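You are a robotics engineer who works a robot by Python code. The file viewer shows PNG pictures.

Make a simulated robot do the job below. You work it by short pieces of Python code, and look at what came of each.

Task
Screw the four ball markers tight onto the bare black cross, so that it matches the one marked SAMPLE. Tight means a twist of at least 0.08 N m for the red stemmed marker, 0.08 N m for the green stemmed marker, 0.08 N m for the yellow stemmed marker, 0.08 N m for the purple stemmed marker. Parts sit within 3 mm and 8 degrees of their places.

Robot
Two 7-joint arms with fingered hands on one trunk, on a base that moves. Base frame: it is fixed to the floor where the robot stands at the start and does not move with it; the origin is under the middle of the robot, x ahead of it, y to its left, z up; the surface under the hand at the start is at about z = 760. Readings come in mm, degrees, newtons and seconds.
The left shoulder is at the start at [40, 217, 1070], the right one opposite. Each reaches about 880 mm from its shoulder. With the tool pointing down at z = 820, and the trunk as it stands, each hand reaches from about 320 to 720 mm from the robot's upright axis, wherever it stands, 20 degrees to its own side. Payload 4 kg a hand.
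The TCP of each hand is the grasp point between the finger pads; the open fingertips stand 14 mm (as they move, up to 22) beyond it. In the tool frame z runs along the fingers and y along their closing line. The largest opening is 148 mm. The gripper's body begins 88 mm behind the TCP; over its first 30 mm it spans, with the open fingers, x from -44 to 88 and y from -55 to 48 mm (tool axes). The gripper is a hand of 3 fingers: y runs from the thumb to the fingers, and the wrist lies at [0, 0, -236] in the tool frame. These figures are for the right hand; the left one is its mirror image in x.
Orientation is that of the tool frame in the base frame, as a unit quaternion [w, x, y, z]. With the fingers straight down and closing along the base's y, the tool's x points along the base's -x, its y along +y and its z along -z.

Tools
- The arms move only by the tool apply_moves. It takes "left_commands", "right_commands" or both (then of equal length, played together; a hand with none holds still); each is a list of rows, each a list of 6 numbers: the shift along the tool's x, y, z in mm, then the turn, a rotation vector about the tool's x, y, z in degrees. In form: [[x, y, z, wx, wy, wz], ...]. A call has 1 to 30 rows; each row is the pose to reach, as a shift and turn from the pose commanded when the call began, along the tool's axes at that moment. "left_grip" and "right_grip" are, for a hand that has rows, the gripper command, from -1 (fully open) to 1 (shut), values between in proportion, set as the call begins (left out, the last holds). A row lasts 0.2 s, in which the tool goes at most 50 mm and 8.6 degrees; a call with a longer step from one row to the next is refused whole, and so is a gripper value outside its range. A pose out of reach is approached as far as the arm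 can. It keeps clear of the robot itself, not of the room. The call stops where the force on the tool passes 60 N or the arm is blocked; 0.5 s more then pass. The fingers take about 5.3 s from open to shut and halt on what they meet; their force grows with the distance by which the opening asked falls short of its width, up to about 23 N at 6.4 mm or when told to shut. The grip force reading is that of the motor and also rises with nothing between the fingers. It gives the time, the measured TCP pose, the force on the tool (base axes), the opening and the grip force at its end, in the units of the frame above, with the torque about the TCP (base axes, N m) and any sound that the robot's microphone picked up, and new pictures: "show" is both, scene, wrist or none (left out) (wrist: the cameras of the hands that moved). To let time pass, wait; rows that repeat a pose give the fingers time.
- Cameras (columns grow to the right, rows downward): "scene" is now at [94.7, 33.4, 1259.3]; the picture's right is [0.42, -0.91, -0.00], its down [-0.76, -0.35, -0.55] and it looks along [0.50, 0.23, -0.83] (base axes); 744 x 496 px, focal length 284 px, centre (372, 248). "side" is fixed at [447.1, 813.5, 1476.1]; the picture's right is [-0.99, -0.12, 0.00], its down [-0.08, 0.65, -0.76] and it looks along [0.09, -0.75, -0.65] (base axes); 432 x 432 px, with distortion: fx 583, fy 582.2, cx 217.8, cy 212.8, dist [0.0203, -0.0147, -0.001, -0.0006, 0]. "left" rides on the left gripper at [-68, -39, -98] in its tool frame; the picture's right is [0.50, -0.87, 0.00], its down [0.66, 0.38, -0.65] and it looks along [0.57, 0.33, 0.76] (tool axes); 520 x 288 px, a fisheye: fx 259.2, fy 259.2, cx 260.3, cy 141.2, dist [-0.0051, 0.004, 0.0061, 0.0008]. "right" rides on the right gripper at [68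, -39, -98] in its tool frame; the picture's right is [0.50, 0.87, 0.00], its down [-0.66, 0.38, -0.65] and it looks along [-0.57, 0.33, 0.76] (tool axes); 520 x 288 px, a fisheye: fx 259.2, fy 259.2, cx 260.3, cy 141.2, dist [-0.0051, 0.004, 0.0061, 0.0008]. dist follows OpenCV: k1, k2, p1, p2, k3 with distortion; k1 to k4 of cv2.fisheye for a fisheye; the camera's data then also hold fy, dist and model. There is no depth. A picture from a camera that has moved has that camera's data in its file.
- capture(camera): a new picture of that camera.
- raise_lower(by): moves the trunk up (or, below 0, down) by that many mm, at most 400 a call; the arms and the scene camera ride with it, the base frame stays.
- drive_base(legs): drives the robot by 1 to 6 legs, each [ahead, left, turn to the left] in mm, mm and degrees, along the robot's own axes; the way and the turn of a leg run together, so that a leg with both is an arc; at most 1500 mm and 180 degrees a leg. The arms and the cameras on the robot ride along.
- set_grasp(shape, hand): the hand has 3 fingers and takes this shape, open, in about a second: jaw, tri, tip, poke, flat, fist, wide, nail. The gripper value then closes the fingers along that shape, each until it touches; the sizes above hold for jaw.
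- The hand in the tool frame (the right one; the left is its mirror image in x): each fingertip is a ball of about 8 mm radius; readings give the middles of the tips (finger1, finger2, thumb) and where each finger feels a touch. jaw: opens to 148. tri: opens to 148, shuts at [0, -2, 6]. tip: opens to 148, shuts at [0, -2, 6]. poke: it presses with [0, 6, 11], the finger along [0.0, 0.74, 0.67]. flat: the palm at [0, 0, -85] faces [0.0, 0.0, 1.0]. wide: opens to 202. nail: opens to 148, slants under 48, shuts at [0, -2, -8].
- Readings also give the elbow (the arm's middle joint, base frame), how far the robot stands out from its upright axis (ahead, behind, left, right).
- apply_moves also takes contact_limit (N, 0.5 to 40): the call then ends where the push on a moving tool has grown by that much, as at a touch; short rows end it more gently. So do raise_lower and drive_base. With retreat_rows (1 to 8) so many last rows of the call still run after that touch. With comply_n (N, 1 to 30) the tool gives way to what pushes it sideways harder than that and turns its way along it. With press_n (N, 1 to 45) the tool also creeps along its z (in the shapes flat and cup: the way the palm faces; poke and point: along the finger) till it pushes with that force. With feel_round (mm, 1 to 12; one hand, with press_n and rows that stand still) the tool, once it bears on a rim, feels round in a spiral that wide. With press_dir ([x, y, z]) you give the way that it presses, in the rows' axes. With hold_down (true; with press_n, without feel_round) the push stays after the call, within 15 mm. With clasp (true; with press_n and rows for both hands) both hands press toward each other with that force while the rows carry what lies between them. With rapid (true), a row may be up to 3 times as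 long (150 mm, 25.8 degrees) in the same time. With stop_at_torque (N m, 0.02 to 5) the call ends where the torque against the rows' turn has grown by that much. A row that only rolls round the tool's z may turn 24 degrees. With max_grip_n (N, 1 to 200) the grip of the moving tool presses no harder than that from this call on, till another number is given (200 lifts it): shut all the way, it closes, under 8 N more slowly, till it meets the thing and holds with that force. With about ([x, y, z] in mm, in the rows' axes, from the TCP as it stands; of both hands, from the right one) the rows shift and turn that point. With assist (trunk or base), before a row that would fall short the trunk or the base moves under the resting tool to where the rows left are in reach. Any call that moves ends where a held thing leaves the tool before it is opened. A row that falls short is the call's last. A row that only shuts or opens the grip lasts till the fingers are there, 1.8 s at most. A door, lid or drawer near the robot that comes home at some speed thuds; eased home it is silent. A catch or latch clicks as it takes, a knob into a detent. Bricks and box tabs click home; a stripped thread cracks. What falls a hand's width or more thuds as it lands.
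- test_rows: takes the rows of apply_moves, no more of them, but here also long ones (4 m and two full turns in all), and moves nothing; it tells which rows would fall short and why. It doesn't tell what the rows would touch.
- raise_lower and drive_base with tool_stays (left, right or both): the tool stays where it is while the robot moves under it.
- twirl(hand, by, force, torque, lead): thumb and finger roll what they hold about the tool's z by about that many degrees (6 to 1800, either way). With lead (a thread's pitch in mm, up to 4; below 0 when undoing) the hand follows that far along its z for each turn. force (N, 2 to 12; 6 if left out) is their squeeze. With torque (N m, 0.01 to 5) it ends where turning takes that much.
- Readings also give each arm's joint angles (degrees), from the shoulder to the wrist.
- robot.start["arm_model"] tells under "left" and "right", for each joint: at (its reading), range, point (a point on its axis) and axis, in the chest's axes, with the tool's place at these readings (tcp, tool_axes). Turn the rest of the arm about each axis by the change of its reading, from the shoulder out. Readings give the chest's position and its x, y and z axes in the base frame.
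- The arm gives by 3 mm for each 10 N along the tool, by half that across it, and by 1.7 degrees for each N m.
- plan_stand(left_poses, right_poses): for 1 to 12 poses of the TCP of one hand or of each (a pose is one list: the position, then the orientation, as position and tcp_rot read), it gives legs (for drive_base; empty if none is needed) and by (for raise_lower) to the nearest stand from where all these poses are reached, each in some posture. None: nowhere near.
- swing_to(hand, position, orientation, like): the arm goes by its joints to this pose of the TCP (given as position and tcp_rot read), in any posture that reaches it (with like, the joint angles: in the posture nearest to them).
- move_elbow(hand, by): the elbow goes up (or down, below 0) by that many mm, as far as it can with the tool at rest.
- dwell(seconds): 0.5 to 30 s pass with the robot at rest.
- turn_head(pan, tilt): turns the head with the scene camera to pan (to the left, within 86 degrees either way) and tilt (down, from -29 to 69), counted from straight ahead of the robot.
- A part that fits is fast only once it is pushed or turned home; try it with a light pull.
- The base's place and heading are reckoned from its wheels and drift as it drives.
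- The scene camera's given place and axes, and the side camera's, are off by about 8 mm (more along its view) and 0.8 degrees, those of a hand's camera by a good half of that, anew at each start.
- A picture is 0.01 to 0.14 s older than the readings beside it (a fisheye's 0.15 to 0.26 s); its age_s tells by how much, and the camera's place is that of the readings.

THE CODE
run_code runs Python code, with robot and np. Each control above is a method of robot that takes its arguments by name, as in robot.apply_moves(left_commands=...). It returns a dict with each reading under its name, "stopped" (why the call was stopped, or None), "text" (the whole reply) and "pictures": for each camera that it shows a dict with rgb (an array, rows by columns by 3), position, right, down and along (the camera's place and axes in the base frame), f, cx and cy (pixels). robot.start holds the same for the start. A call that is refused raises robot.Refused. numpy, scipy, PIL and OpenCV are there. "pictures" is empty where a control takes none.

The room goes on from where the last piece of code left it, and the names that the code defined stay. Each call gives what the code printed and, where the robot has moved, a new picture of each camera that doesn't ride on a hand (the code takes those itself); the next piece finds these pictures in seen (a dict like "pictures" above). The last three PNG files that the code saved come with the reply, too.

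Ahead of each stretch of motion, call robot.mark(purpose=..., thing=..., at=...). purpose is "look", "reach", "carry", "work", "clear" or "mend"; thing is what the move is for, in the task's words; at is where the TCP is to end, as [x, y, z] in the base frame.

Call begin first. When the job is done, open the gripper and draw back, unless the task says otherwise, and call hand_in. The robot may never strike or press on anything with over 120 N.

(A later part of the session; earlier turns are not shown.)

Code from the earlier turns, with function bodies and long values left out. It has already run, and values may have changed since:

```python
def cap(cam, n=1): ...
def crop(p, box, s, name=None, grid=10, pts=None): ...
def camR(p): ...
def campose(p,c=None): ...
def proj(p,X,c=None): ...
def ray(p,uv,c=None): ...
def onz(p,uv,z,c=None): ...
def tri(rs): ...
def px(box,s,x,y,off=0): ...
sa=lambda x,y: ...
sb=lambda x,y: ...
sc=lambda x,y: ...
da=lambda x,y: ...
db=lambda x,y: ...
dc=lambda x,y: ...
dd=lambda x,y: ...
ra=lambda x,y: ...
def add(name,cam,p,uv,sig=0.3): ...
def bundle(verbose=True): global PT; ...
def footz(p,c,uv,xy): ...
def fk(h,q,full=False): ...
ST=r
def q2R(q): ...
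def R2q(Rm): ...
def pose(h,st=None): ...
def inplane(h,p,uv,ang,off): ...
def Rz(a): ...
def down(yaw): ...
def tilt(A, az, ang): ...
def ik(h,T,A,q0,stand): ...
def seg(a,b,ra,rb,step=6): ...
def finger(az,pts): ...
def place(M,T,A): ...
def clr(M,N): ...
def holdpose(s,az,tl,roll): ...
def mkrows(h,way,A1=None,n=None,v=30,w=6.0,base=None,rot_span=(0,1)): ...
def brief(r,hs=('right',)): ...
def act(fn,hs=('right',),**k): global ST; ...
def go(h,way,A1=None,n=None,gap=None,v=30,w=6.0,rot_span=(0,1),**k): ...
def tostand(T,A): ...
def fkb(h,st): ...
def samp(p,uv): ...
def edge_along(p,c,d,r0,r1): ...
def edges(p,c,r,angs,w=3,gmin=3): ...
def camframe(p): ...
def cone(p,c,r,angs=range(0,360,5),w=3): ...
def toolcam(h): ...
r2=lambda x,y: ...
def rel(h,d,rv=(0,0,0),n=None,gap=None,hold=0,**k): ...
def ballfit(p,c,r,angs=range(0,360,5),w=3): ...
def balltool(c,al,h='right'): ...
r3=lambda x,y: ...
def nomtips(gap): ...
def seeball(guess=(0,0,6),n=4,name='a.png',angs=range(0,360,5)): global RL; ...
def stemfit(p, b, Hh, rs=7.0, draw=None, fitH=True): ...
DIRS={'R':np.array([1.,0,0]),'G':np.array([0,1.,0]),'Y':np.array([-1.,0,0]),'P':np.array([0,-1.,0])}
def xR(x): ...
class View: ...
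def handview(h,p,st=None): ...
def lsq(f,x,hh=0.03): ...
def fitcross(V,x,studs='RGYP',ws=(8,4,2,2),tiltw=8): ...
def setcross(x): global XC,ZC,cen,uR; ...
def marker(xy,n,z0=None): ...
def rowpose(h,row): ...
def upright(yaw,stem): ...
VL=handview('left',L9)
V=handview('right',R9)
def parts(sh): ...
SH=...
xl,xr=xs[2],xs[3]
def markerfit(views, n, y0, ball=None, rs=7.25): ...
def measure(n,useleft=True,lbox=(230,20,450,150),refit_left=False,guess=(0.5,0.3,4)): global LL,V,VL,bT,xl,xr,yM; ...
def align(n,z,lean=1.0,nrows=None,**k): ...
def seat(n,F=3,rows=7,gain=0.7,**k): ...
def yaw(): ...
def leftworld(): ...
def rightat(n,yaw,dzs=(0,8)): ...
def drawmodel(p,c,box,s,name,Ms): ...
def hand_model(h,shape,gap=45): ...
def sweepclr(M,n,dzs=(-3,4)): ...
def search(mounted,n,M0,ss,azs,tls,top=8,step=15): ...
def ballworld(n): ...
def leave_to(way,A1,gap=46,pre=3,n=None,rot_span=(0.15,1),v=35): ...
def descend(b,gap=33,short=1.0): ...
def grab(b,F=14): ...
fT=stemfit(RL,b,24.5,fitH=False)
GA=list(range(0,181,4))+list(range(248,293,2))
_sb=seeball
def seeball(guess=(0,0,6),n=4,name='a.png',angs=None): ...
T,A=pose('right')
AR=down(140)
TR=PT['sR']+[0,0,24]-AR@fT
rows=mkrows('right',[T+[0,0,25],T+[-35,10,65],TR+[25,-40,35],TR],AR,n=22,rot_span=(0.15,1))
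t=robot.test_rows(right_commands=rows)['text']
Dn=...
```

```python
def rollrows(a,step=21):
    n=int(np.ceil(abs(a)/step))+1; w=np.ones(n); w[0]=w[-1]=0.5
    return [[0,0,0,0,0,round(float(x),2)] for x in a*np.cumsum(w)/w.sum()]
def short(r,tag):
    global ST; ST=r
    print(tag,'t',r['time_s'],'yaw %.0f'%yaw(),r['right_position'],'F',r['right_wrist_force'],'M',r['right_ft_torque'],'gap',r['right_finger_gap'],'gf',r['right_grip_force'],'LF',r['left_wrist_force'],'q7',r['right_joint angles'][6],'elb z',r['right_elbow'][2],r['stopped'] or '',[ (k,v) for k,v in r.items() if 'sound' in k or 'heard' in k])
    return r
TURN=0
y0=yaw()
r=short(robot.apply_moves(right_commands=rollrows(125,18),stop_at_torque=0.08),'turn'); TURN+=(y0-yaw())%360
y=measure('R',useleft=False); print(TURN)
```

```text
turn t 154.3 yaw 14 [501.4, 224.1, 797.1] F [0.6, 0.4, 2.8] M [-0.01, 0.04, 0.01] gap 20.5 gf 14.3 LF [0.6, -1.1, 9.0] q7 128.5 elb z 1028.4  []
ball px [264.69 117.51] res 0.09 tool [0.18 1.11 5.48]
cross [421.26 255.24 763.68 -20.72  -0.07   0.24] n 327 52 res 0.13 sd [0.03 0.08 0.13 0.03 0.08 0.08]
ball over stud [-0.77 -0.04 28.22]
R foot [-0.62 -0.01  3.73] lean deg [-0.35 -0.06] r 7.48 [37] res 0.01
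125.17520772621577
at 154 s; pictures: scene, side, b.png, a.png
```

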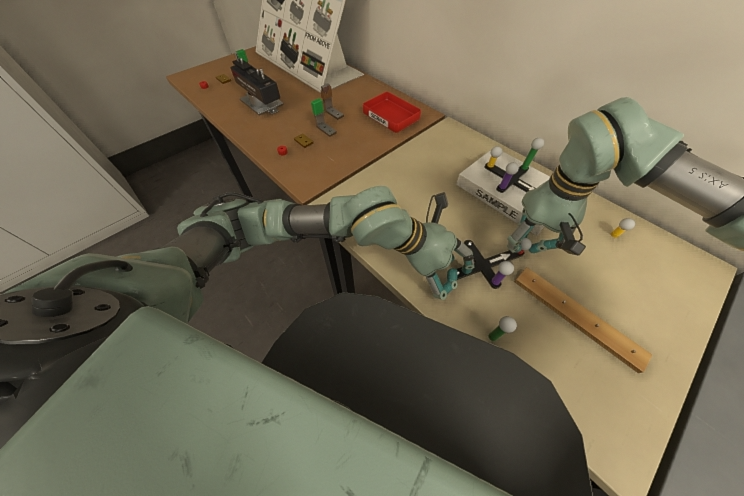

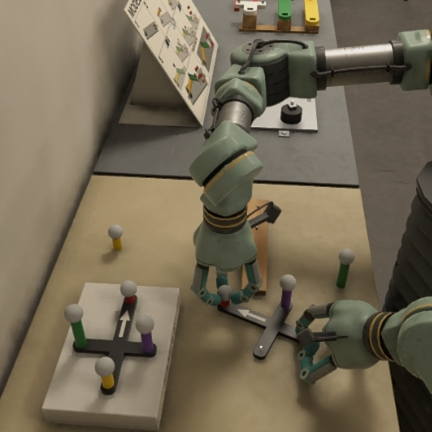

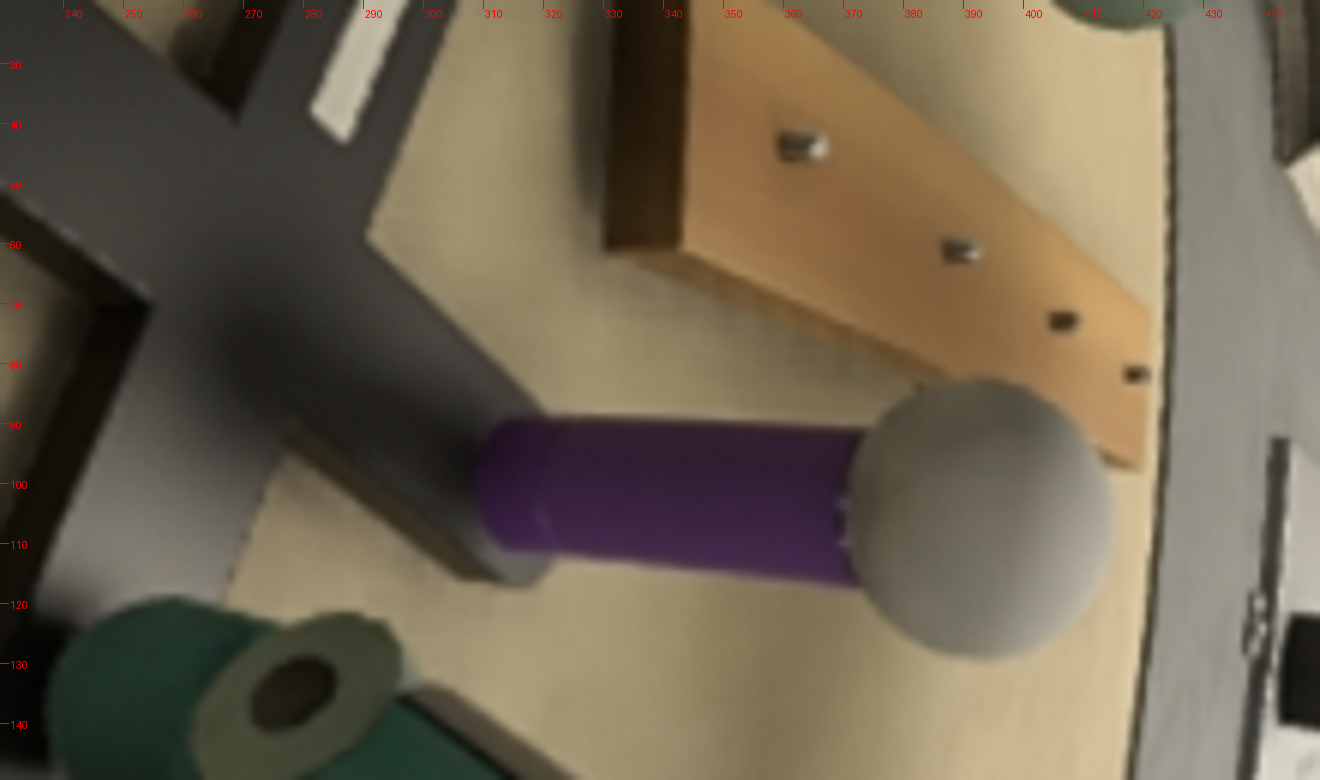

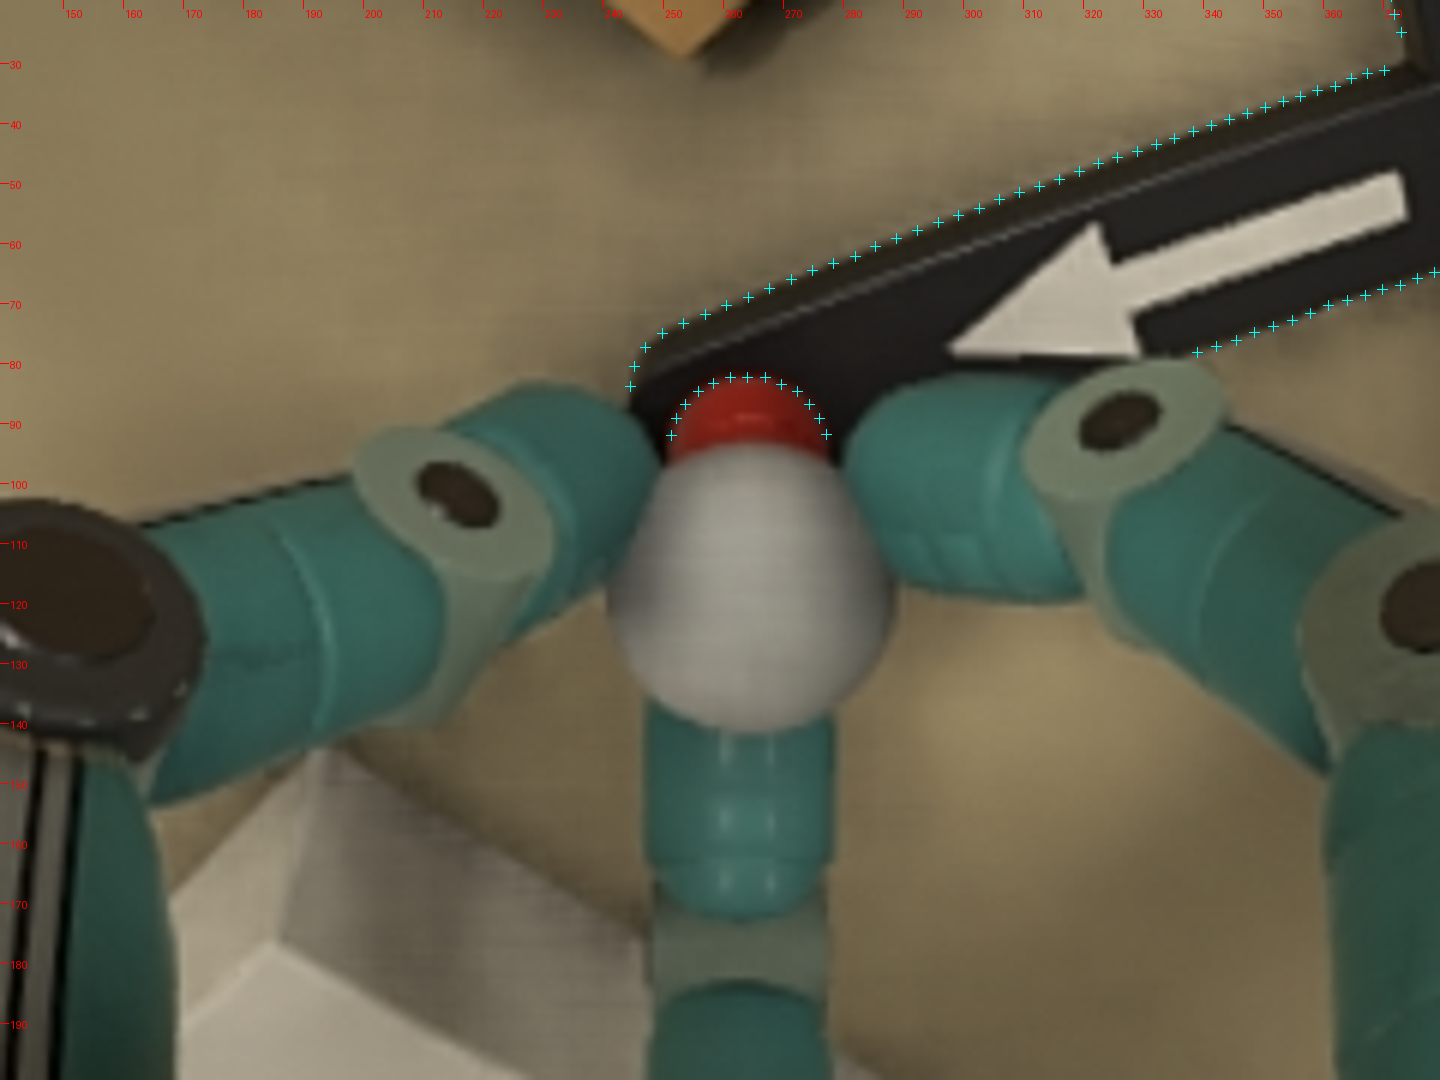

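```python
GS=np.array([0.3,0.5,6.2])
def back(a,gap=31):
    rows=[[0]*6]*2+rollrows(-a,23)
    t=robot.test_rows(right_commands=rows)['text']; assert t.startswith('every'),t
    r=short(robot.apply_moves(right_commands=rows,right_grip=1-gap/74),'back'); assert r['stopped'] is None
def regrip(F=12):
    b=seeball(name=None,n=2); d=(b-GS)*0.7; assert np.linalg.norm(d)<3.5,d
    short(robot.apply_moves(right_commands=[np.r_[d,0,0,0].round(2).tolist()]*3,right_grip=1,max_grip_n=F),'grip')
def turn(a,step=21,tq=0.08):
    global TURN
    y0=yaw(); r=short(robot.apply_moves(right_commands=rollrows(a,step),stop_at_torque=tq),'turn'); TURN+=(y0-yaw()+5)%360-5; print('   total %.0f'%TURN); return r
back(250); regrip(); r=turn(250)
y=measure('R',useleft=False)
```

```text
back t 158.2 yaw -95 [500.5, 226.8, 797.4] F [-0.1, 0.1, 0.0] M [-0.02, 0.02, -0.01] gap 30.4 gf 0.1 LF [-0.4, 0.3, 8.9] q7 -108.8 elb z 1122.2  []
ball px [261.   122.36] res 0.18 tool [-3.09  0.83  4.89]
grip t 159.3 yaw -95 [500.6, 223.1, 797.5] F [-0.3, 0.2, 0.5] M [0.01, -0.02, 0.0] gap 21.7 gf 11.7 LF [-0.3, 0.1, 8.5] q7 -108.6 elb z 1122.8  []
turn t 162.7 yaw 15 [501.3, 223.8, 797.6] F [0.0, 0.0, -0.2] M [0.0, 0.01, 0.04] gap 20.8 gf 11.5 LF [-0.2, 0.6, 6.7] q7 128.3 elb z 1028.1  []
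   total 375
ball px [264.31 120.39] res 0.08 tool [-1.09  1.64  4.83]
cross [422.35 256.11 765.24 -20.91  -0.04   0.15] n 308 40 res 0.11 sd [0.03 0.08 0.13 0.03 0.07 0.07]
ball over stud [-0.74 -0.08 27.72]
R foot [-0.69 -0.14  3.23] lean deg [-0.1   0.14] r 7.39 [34] res 0.01
at 163 s; pictures: scene, side, b.png, a.png
```

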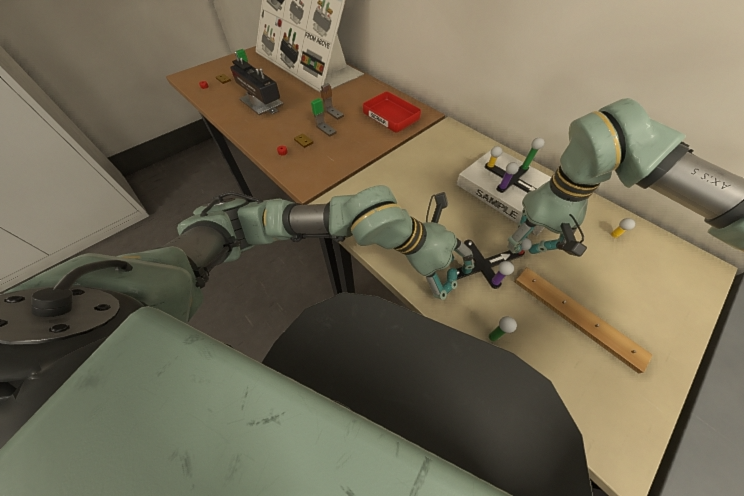

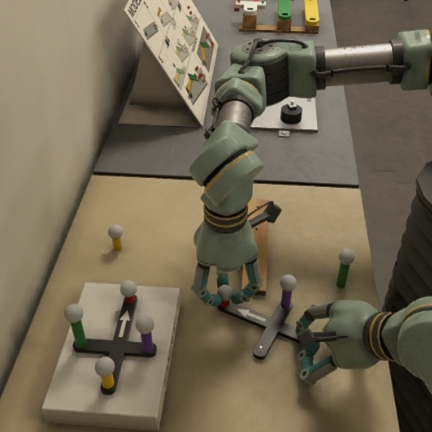

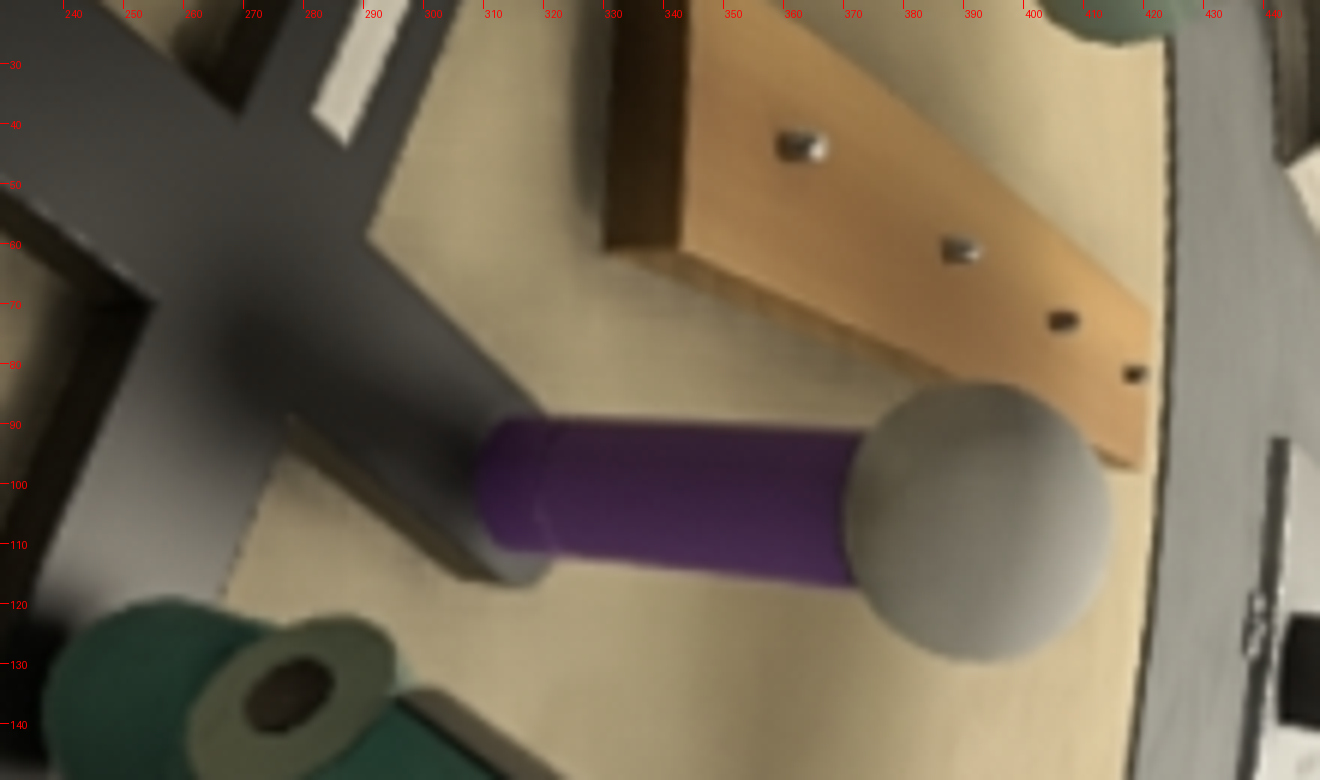

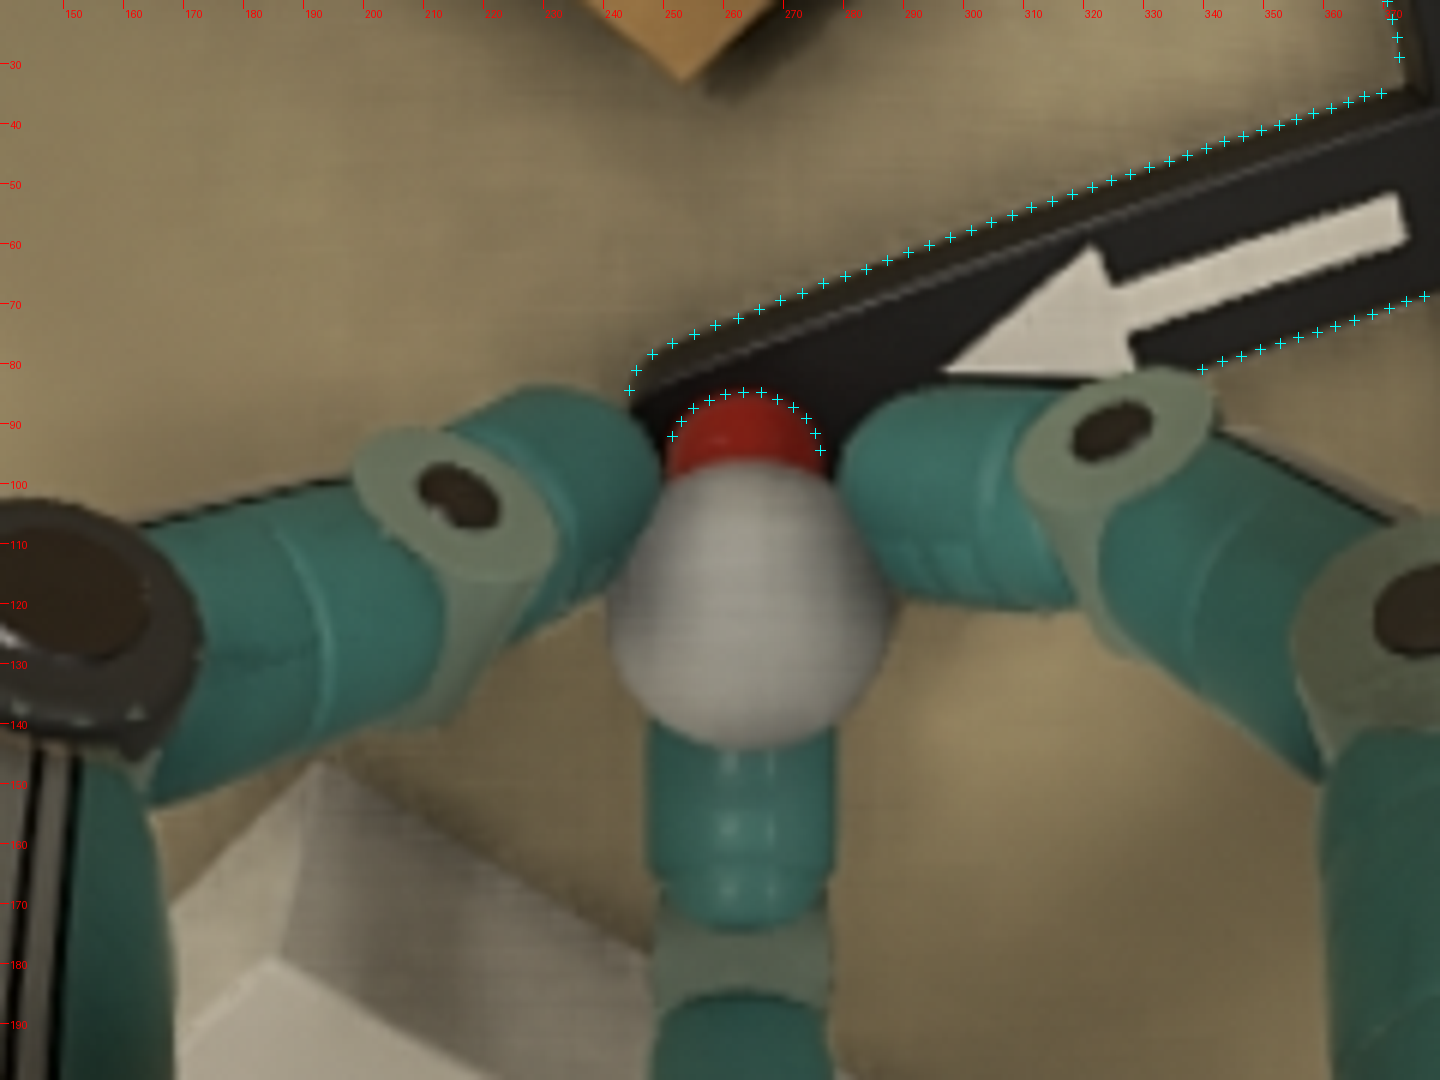

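```python
GS=np.array([-0.2,0.5,6.2])
def regrip(F=12):
    b=seeball(name=None,n=2); d=(b-GS)*[0.4,0.4,0.7]; assert np.linalg.norm(d)<3.5,d
    short(robot.apply_moves(right_commands=[np.r_[d,0,0,0].round(2).tolist()]*4,right_grip=1,max_grip_n=F),'grip')
for i in range(3):
    back(250,34); regrip(); r=turn(250)
    y=measure('R',useleft=False)
    if r['stopped']: break
```

```text
back t 166.9 yaw -95 [500.7, 223.6, 798.9] F [0.0, -0.2, -0.2] M [0.01, 0.02, 0.01] gap 34.3 gf 0.1 LF [-0.1, 1.3, 8.3] q7 -108.7 elb z 1124.2  []
ball px [262.87 117.35] res 0.12 tool [-1.37  0.96  7.36]
grip t 168.7 yaw -95 [500.8, 222.9, 797.3] F [-0.9, -0.2, 0.4] M [0.03, 0.06, -0.01] gap 18.6 gf 8.9 LF [1.0, 2.3, 8.1] q7 -108.7 elb z 1124.2  []
turn t 171.7 yaw 15 [500.8, 223.2, 796.3] F [-0.6, 0.4, -0.4] M [-0.02, -0.02, 0.0] gap 19.3 gf 8.5 LF [0.2, 0.2, 7.1] q7 128.7 elb z 1028.9  []
   total 625
ball px [262.99 119.09] res 0.10 tool [-0.74  0.64  4.87]
cross [423.65 258.65 764.79 -24.14  -0.13   0.01] n 292 31 res 0.11 sd [0.03 0.09 0.14 0.04 0.07 0.08]
ball over stud [-0.79  0.11 26.59]
R foot [-0.75  0.08  2.1 ] lean deg [-0.09  0.1 ] r 7.40 [34] res 0.01
back t 175.7 yaw -95 [500.4, 223.3, 796.6] F [-0.1, 0.5, -0.2] M [0.01, 0.02, -0.02] gap 35.0 gf 0.1 LF [1.5, 0.0, 8.2] q7 -108.6 elb z 1121.5  []
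ball px [260.79 120.37] res 0.11 tool [-2.75  0.51  6.02]
grip t 177.1 yaw -95 [501.0, 223.1, 798.7] F [-0.8, 1.0, -0.2] M [0.0, -0.01, 0.01] gap 21.4 gf 8.2 LF [0.5, 0.6, 8.5] q7 -108.4 elb z 1121.5  []
turn t 180.3 yaw 15 [500.7, 222.2, 796.3] F [-2.5, 1.6, -0.3] M [-0.03, 0.05, 0.01] gap 22.3 gf 8.4 LF [0.2, -0.4, 7.3] q7 129.5 elb z 1033.6  []
   total 875
ball px [262.49 120.29] res 0.10 tool [-2.17  1.2   5.87]
cross [423.51 255.95 764.09 -22.18  -0.07   0.06] n 299 39 res 0.12 sd [0.03 0.09 0.14 0.04 0.08 0.08]
ball over stud [-0.66  0.09 26.37]
R foot [-0.63  0.01  1.89] lean deg [-0.05  0.2 ] r 7.40 [32] res 0.01
back t 184.5 yaw -95 [501.9, 222.8, 798.5] F [-0.6, -0.8, 0.5] M [0.02, -0.02, 0.04] gap 33.1 gf 0.1 LF [-0.8, 0.0, 8.9] q7 -108.7 elb z 1126.2  []
ball px [263.57 118.62] res 0.11 tool [-1.32  1.35  6.44]
grip t 186.0 yaw -95 [501.3, 223.5, 797.0] F [-0.4, -0.1, -0.8] M [0.0, 0.04, 0.01] gap 21.1 gf 11.6 LF [0.1, 0.3, 9.1] q7 -108.5 elb z 1125.6  []
turn t 189.1 yaw 15 [501.1, 223.6, 796.7] F [-2.4, 0.1, 0.8] M [-0.05, 0.0, -0.02] gap 21.1 gf 11.3 LF [0.9, -0.4, 7.8] q7 129.6 elb z 1030.9  []
   total 1125
ball px [262.27 118.84] res 0.10 tool [-1.39  0.6   5.82]
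cross [424.5  259.18 764.77 -24.05  -0.24  -0.02] n 284 29 res 0.12 sd [0.03 0.09 0.14 0.04 0.08 0.08]
ball over stud [-0.69 -0.03 25.95]
R foot [-0.68 -0.05  1.46] lean deg [-0.02  0.05] r 7.43 [36] res 0.01
at 189 s; pictures: scene, side, b.png, a.png
```

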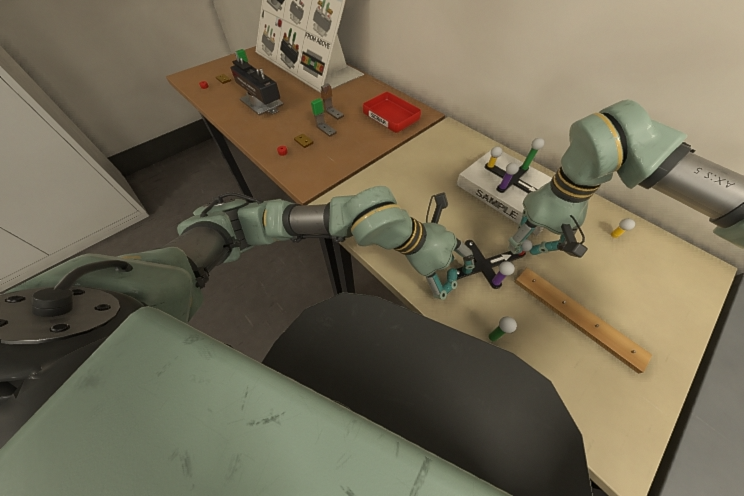

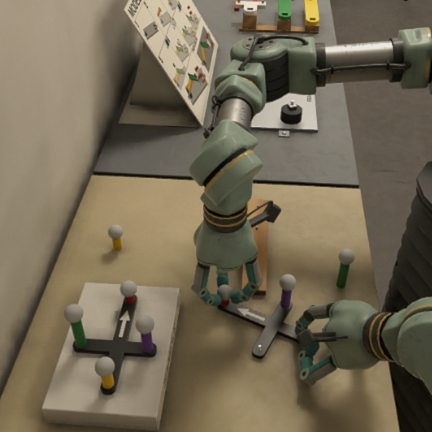

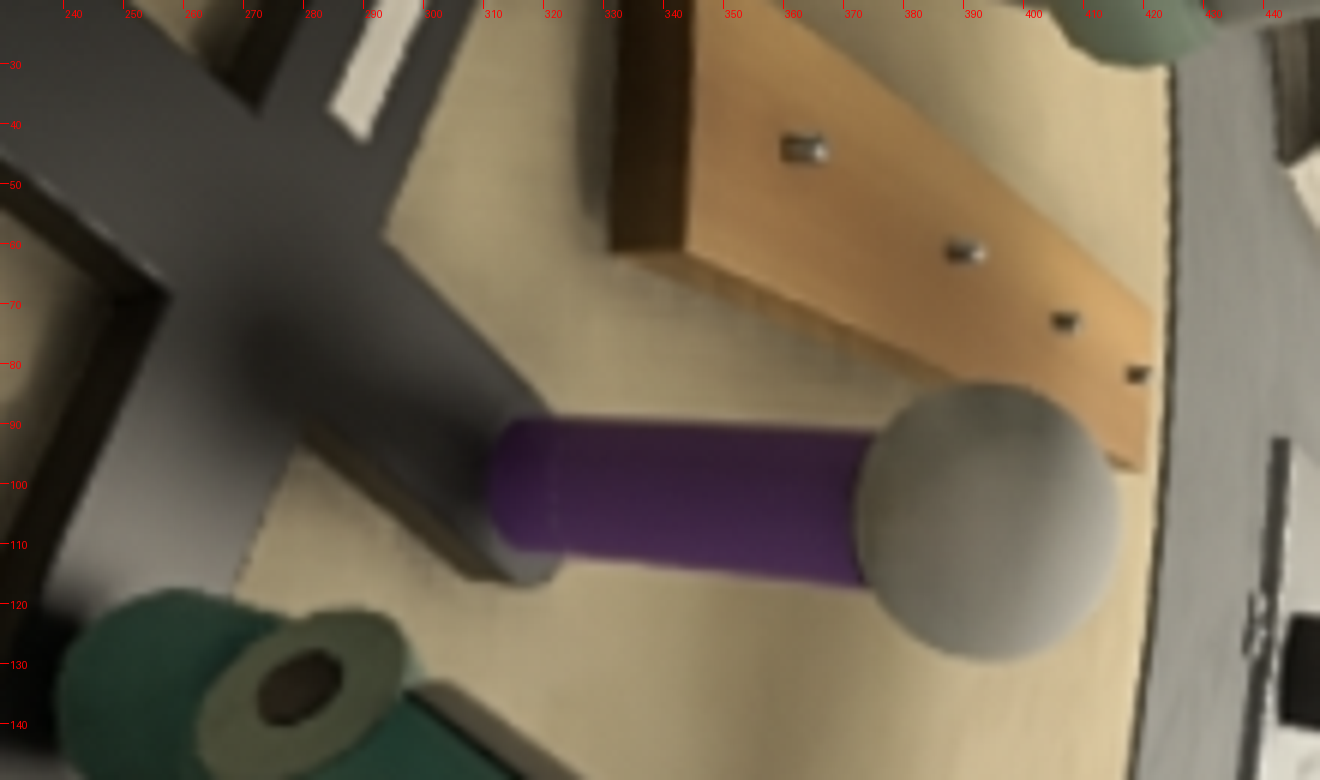

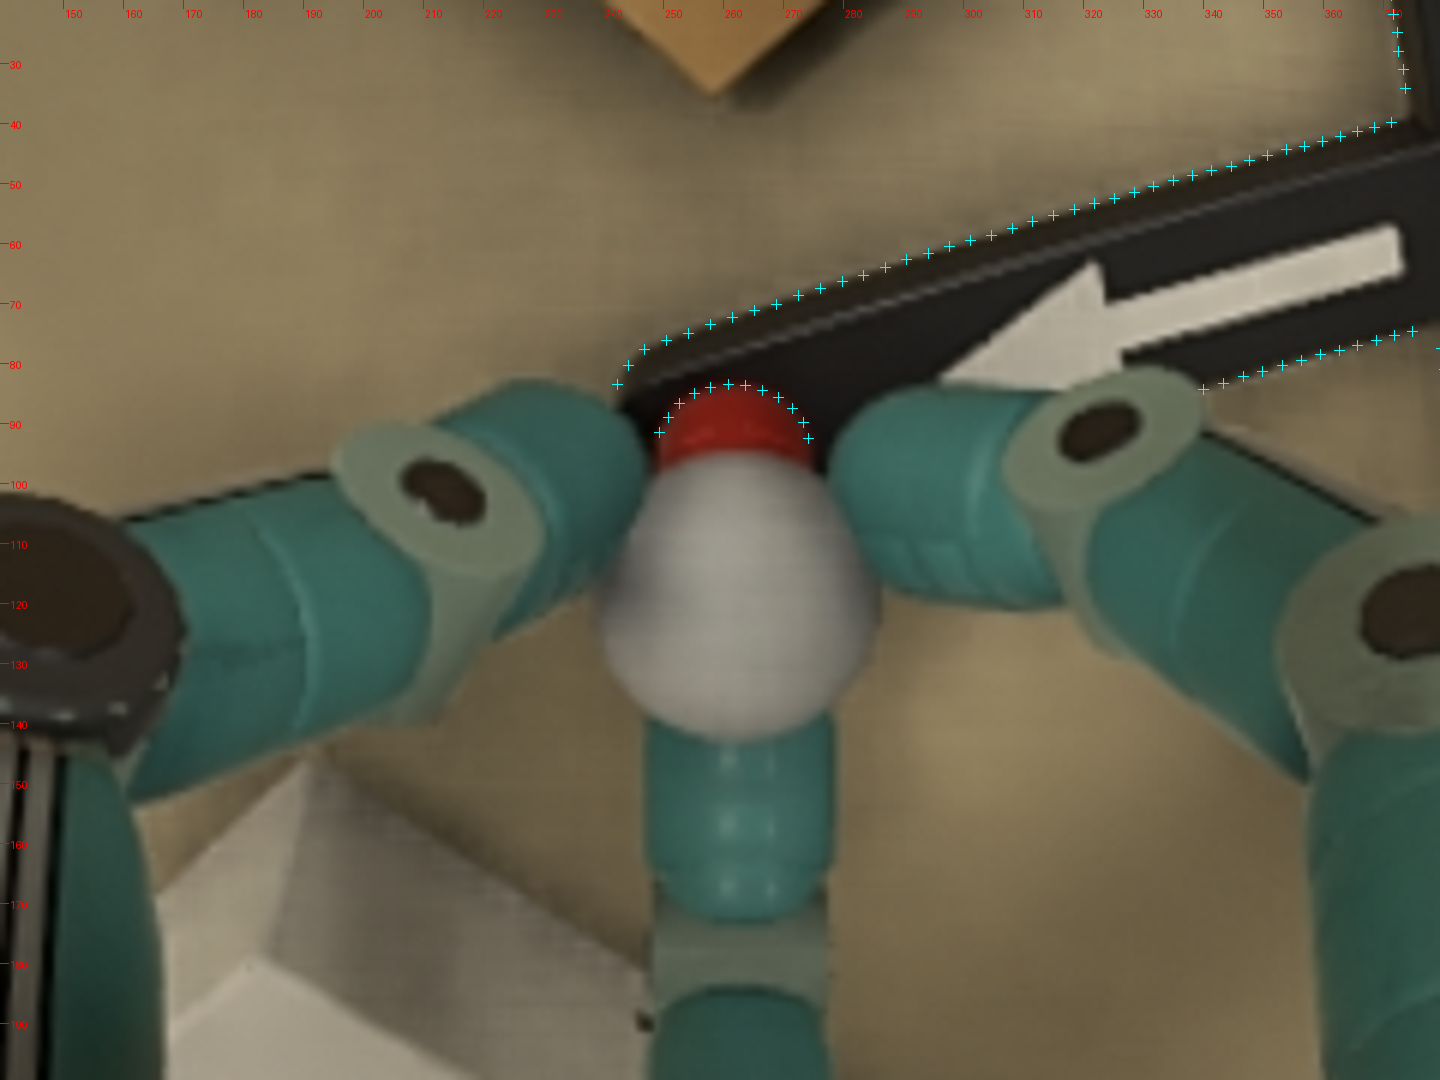

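```python
def lefttip():
    global xl,VL
    VL=handview('left',cap('left',2)); xl=fitcross(VL,np.r_[xr[:3]+[-1.5,-2.5,2],xr[3],0,0],ws=(10,6,4,2,2),tiltw=3)
    T,A=pose('left'); tip=T+A@ST['left_fingertips'][2]; print('left tip in cross frame',xR(xl).T@(tip-xl[:3]),ST['left_fingertips'][2],T)
lefttip()
back(250,34); regrip(); r=turn(250,9,0.06)
y=measure('R',useleft=False); lefttip()
```

```text
cross [421.45 257.01 765.8  -21.58   0.22   0.15] n 170 0 res 0.12 sd [0.08 0.17 0.22 0.08 0.11 0.14]
left tip in cross frame [-44.13  -5.17   7.4 ] [0.5, 0.5, 6.0] [375.7 271.5 777.7]
back t 193.2 yaw -95 [500.4, 220.3, 797.7] F [0.1, -0.8, 0.8] M [-0.01, -0.01, -0.03] gap 33.5 gf 0.1 LF [1.3, 0.0, 8.0] q7 -108.4 elb z 1125.4  []
ball px [264.23 118.54] res 0.11 tool [-1.41  1.81  6.94]
grip t 194.9 yaw -95 [500.3, 221.5, 794.8] F [-0.2, 0.6, -0.1] M [0.03, 0.01, 0.03] gap 20.6 gf 8.3 LF [0.1, 0.1, 7.2] q7 -108.3 elb z 1124.2  []
turn t 201.1 yaw 15 [502.1, 220.9, 797.1] F [-1.3, 0.1, 0.6] M [-0.01, 0.02, 0.02] gap 20.1 gf 8.4 LF [1.6, 0.2, 8.2] q7 130.1 elb z 1033.0  []
   total 1375
ball px [263.58 119.36] res 0.10 tool [-0.98  1.14  5.25]
cross [424.96 256.69 765.33 -23.8   -0.37  -0.22] n 280 26 res 0.12 sd [0.04 0.11 0.16 0.04 0.09 0.08]
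ball over stud [-0.66 -0.24 26.  ]
R foot [-0.5  -0.34  1.51] lean deg [-0.34  0.26] r 7.37 [33] res 0.01
cross [422.13 257.33 766.63 -21.82   0.25   0.14] n 163 0 res 0.12 sd [0.08 0.18 0.23 0.08 0.13 0.14]
left tip in cross frame [-44.68  -6.01   6.96] [0.5, 0.5, 6.0] [375.6 271.4 778.1]
at 201 s; pictures: scene, side, b.png, a.png
```

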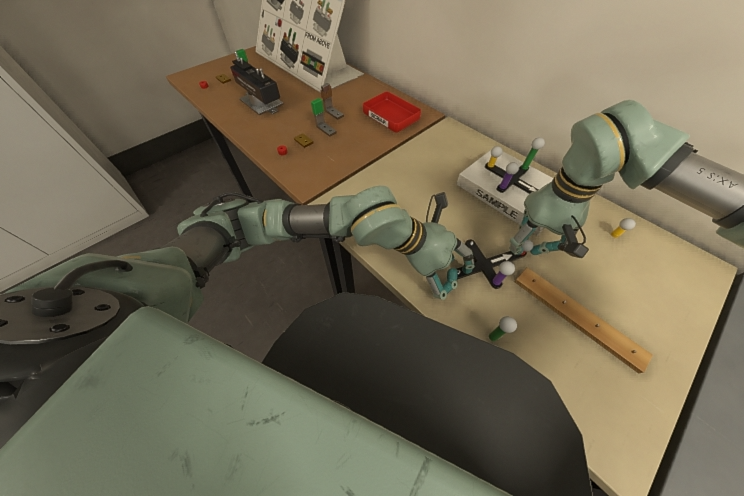

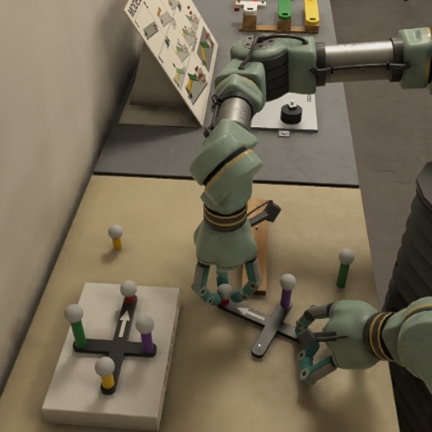

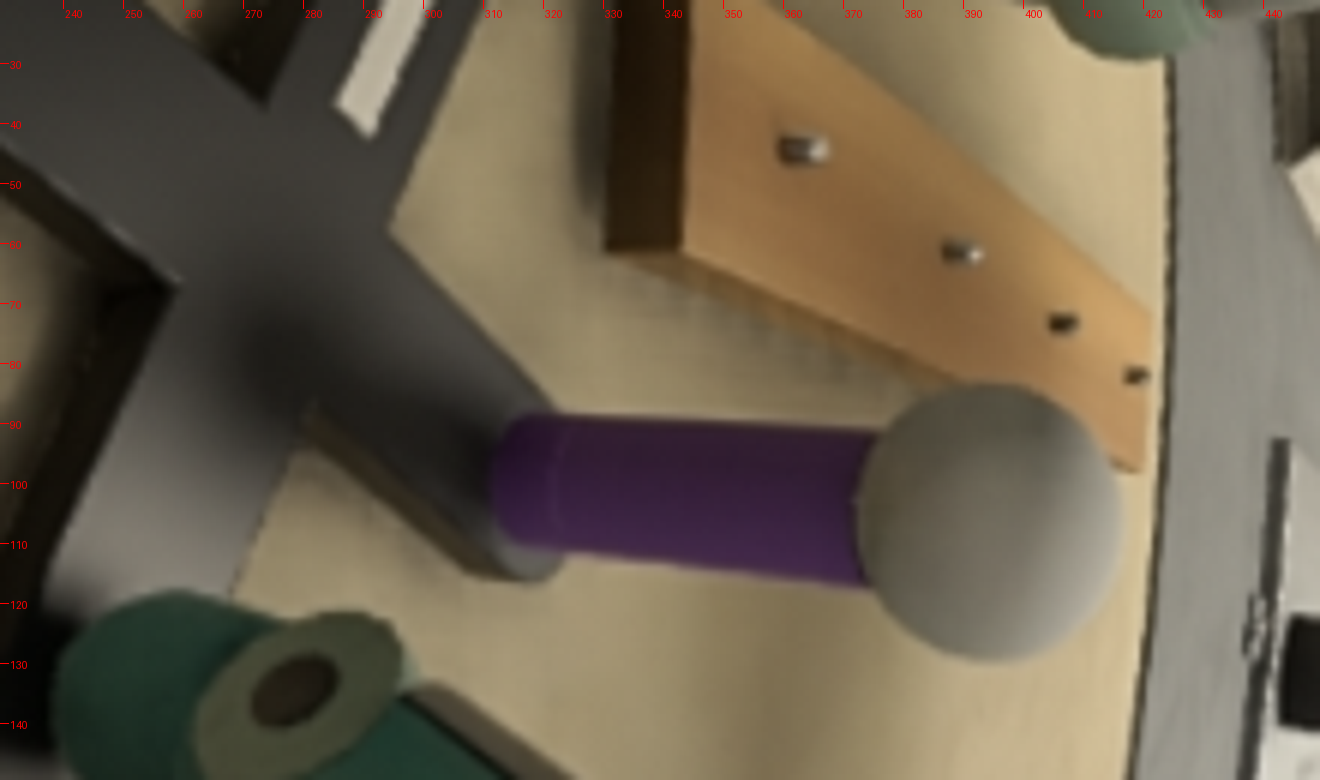

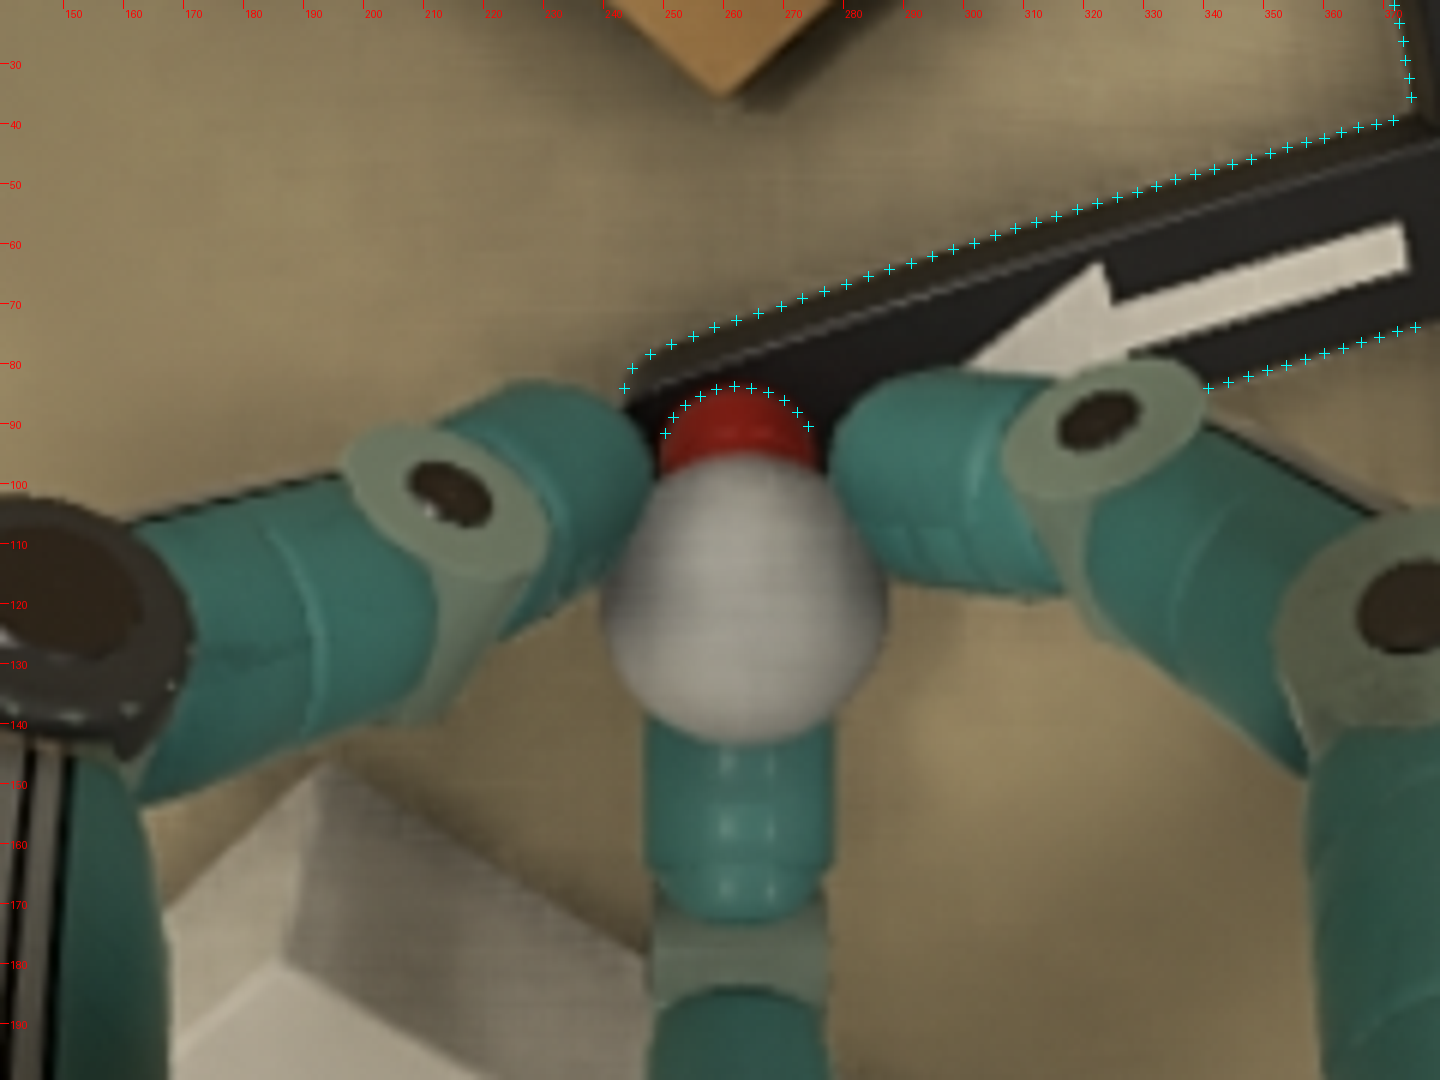

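```python
crop(VL.p,(130,0,400,220),5,'a.png',grid=10,pts=[e[2] for e in VL.E[::2]]+[VL.pix(xl[:3]+xR(xl)@(DIRS[k]*L+[0,0,7])) for k,L in zip('RGYP',SH)])
crop(RL,(220,0,520,200),5,'b.png',grid=10,pts=[e[2] for e in V.E[::2]])
Sn=cap('scene',4); crop(Sn,(420,220,560,310),9,'c.png')
```

```text
at 201 s; pictures: a.png, b.png, c.png
```

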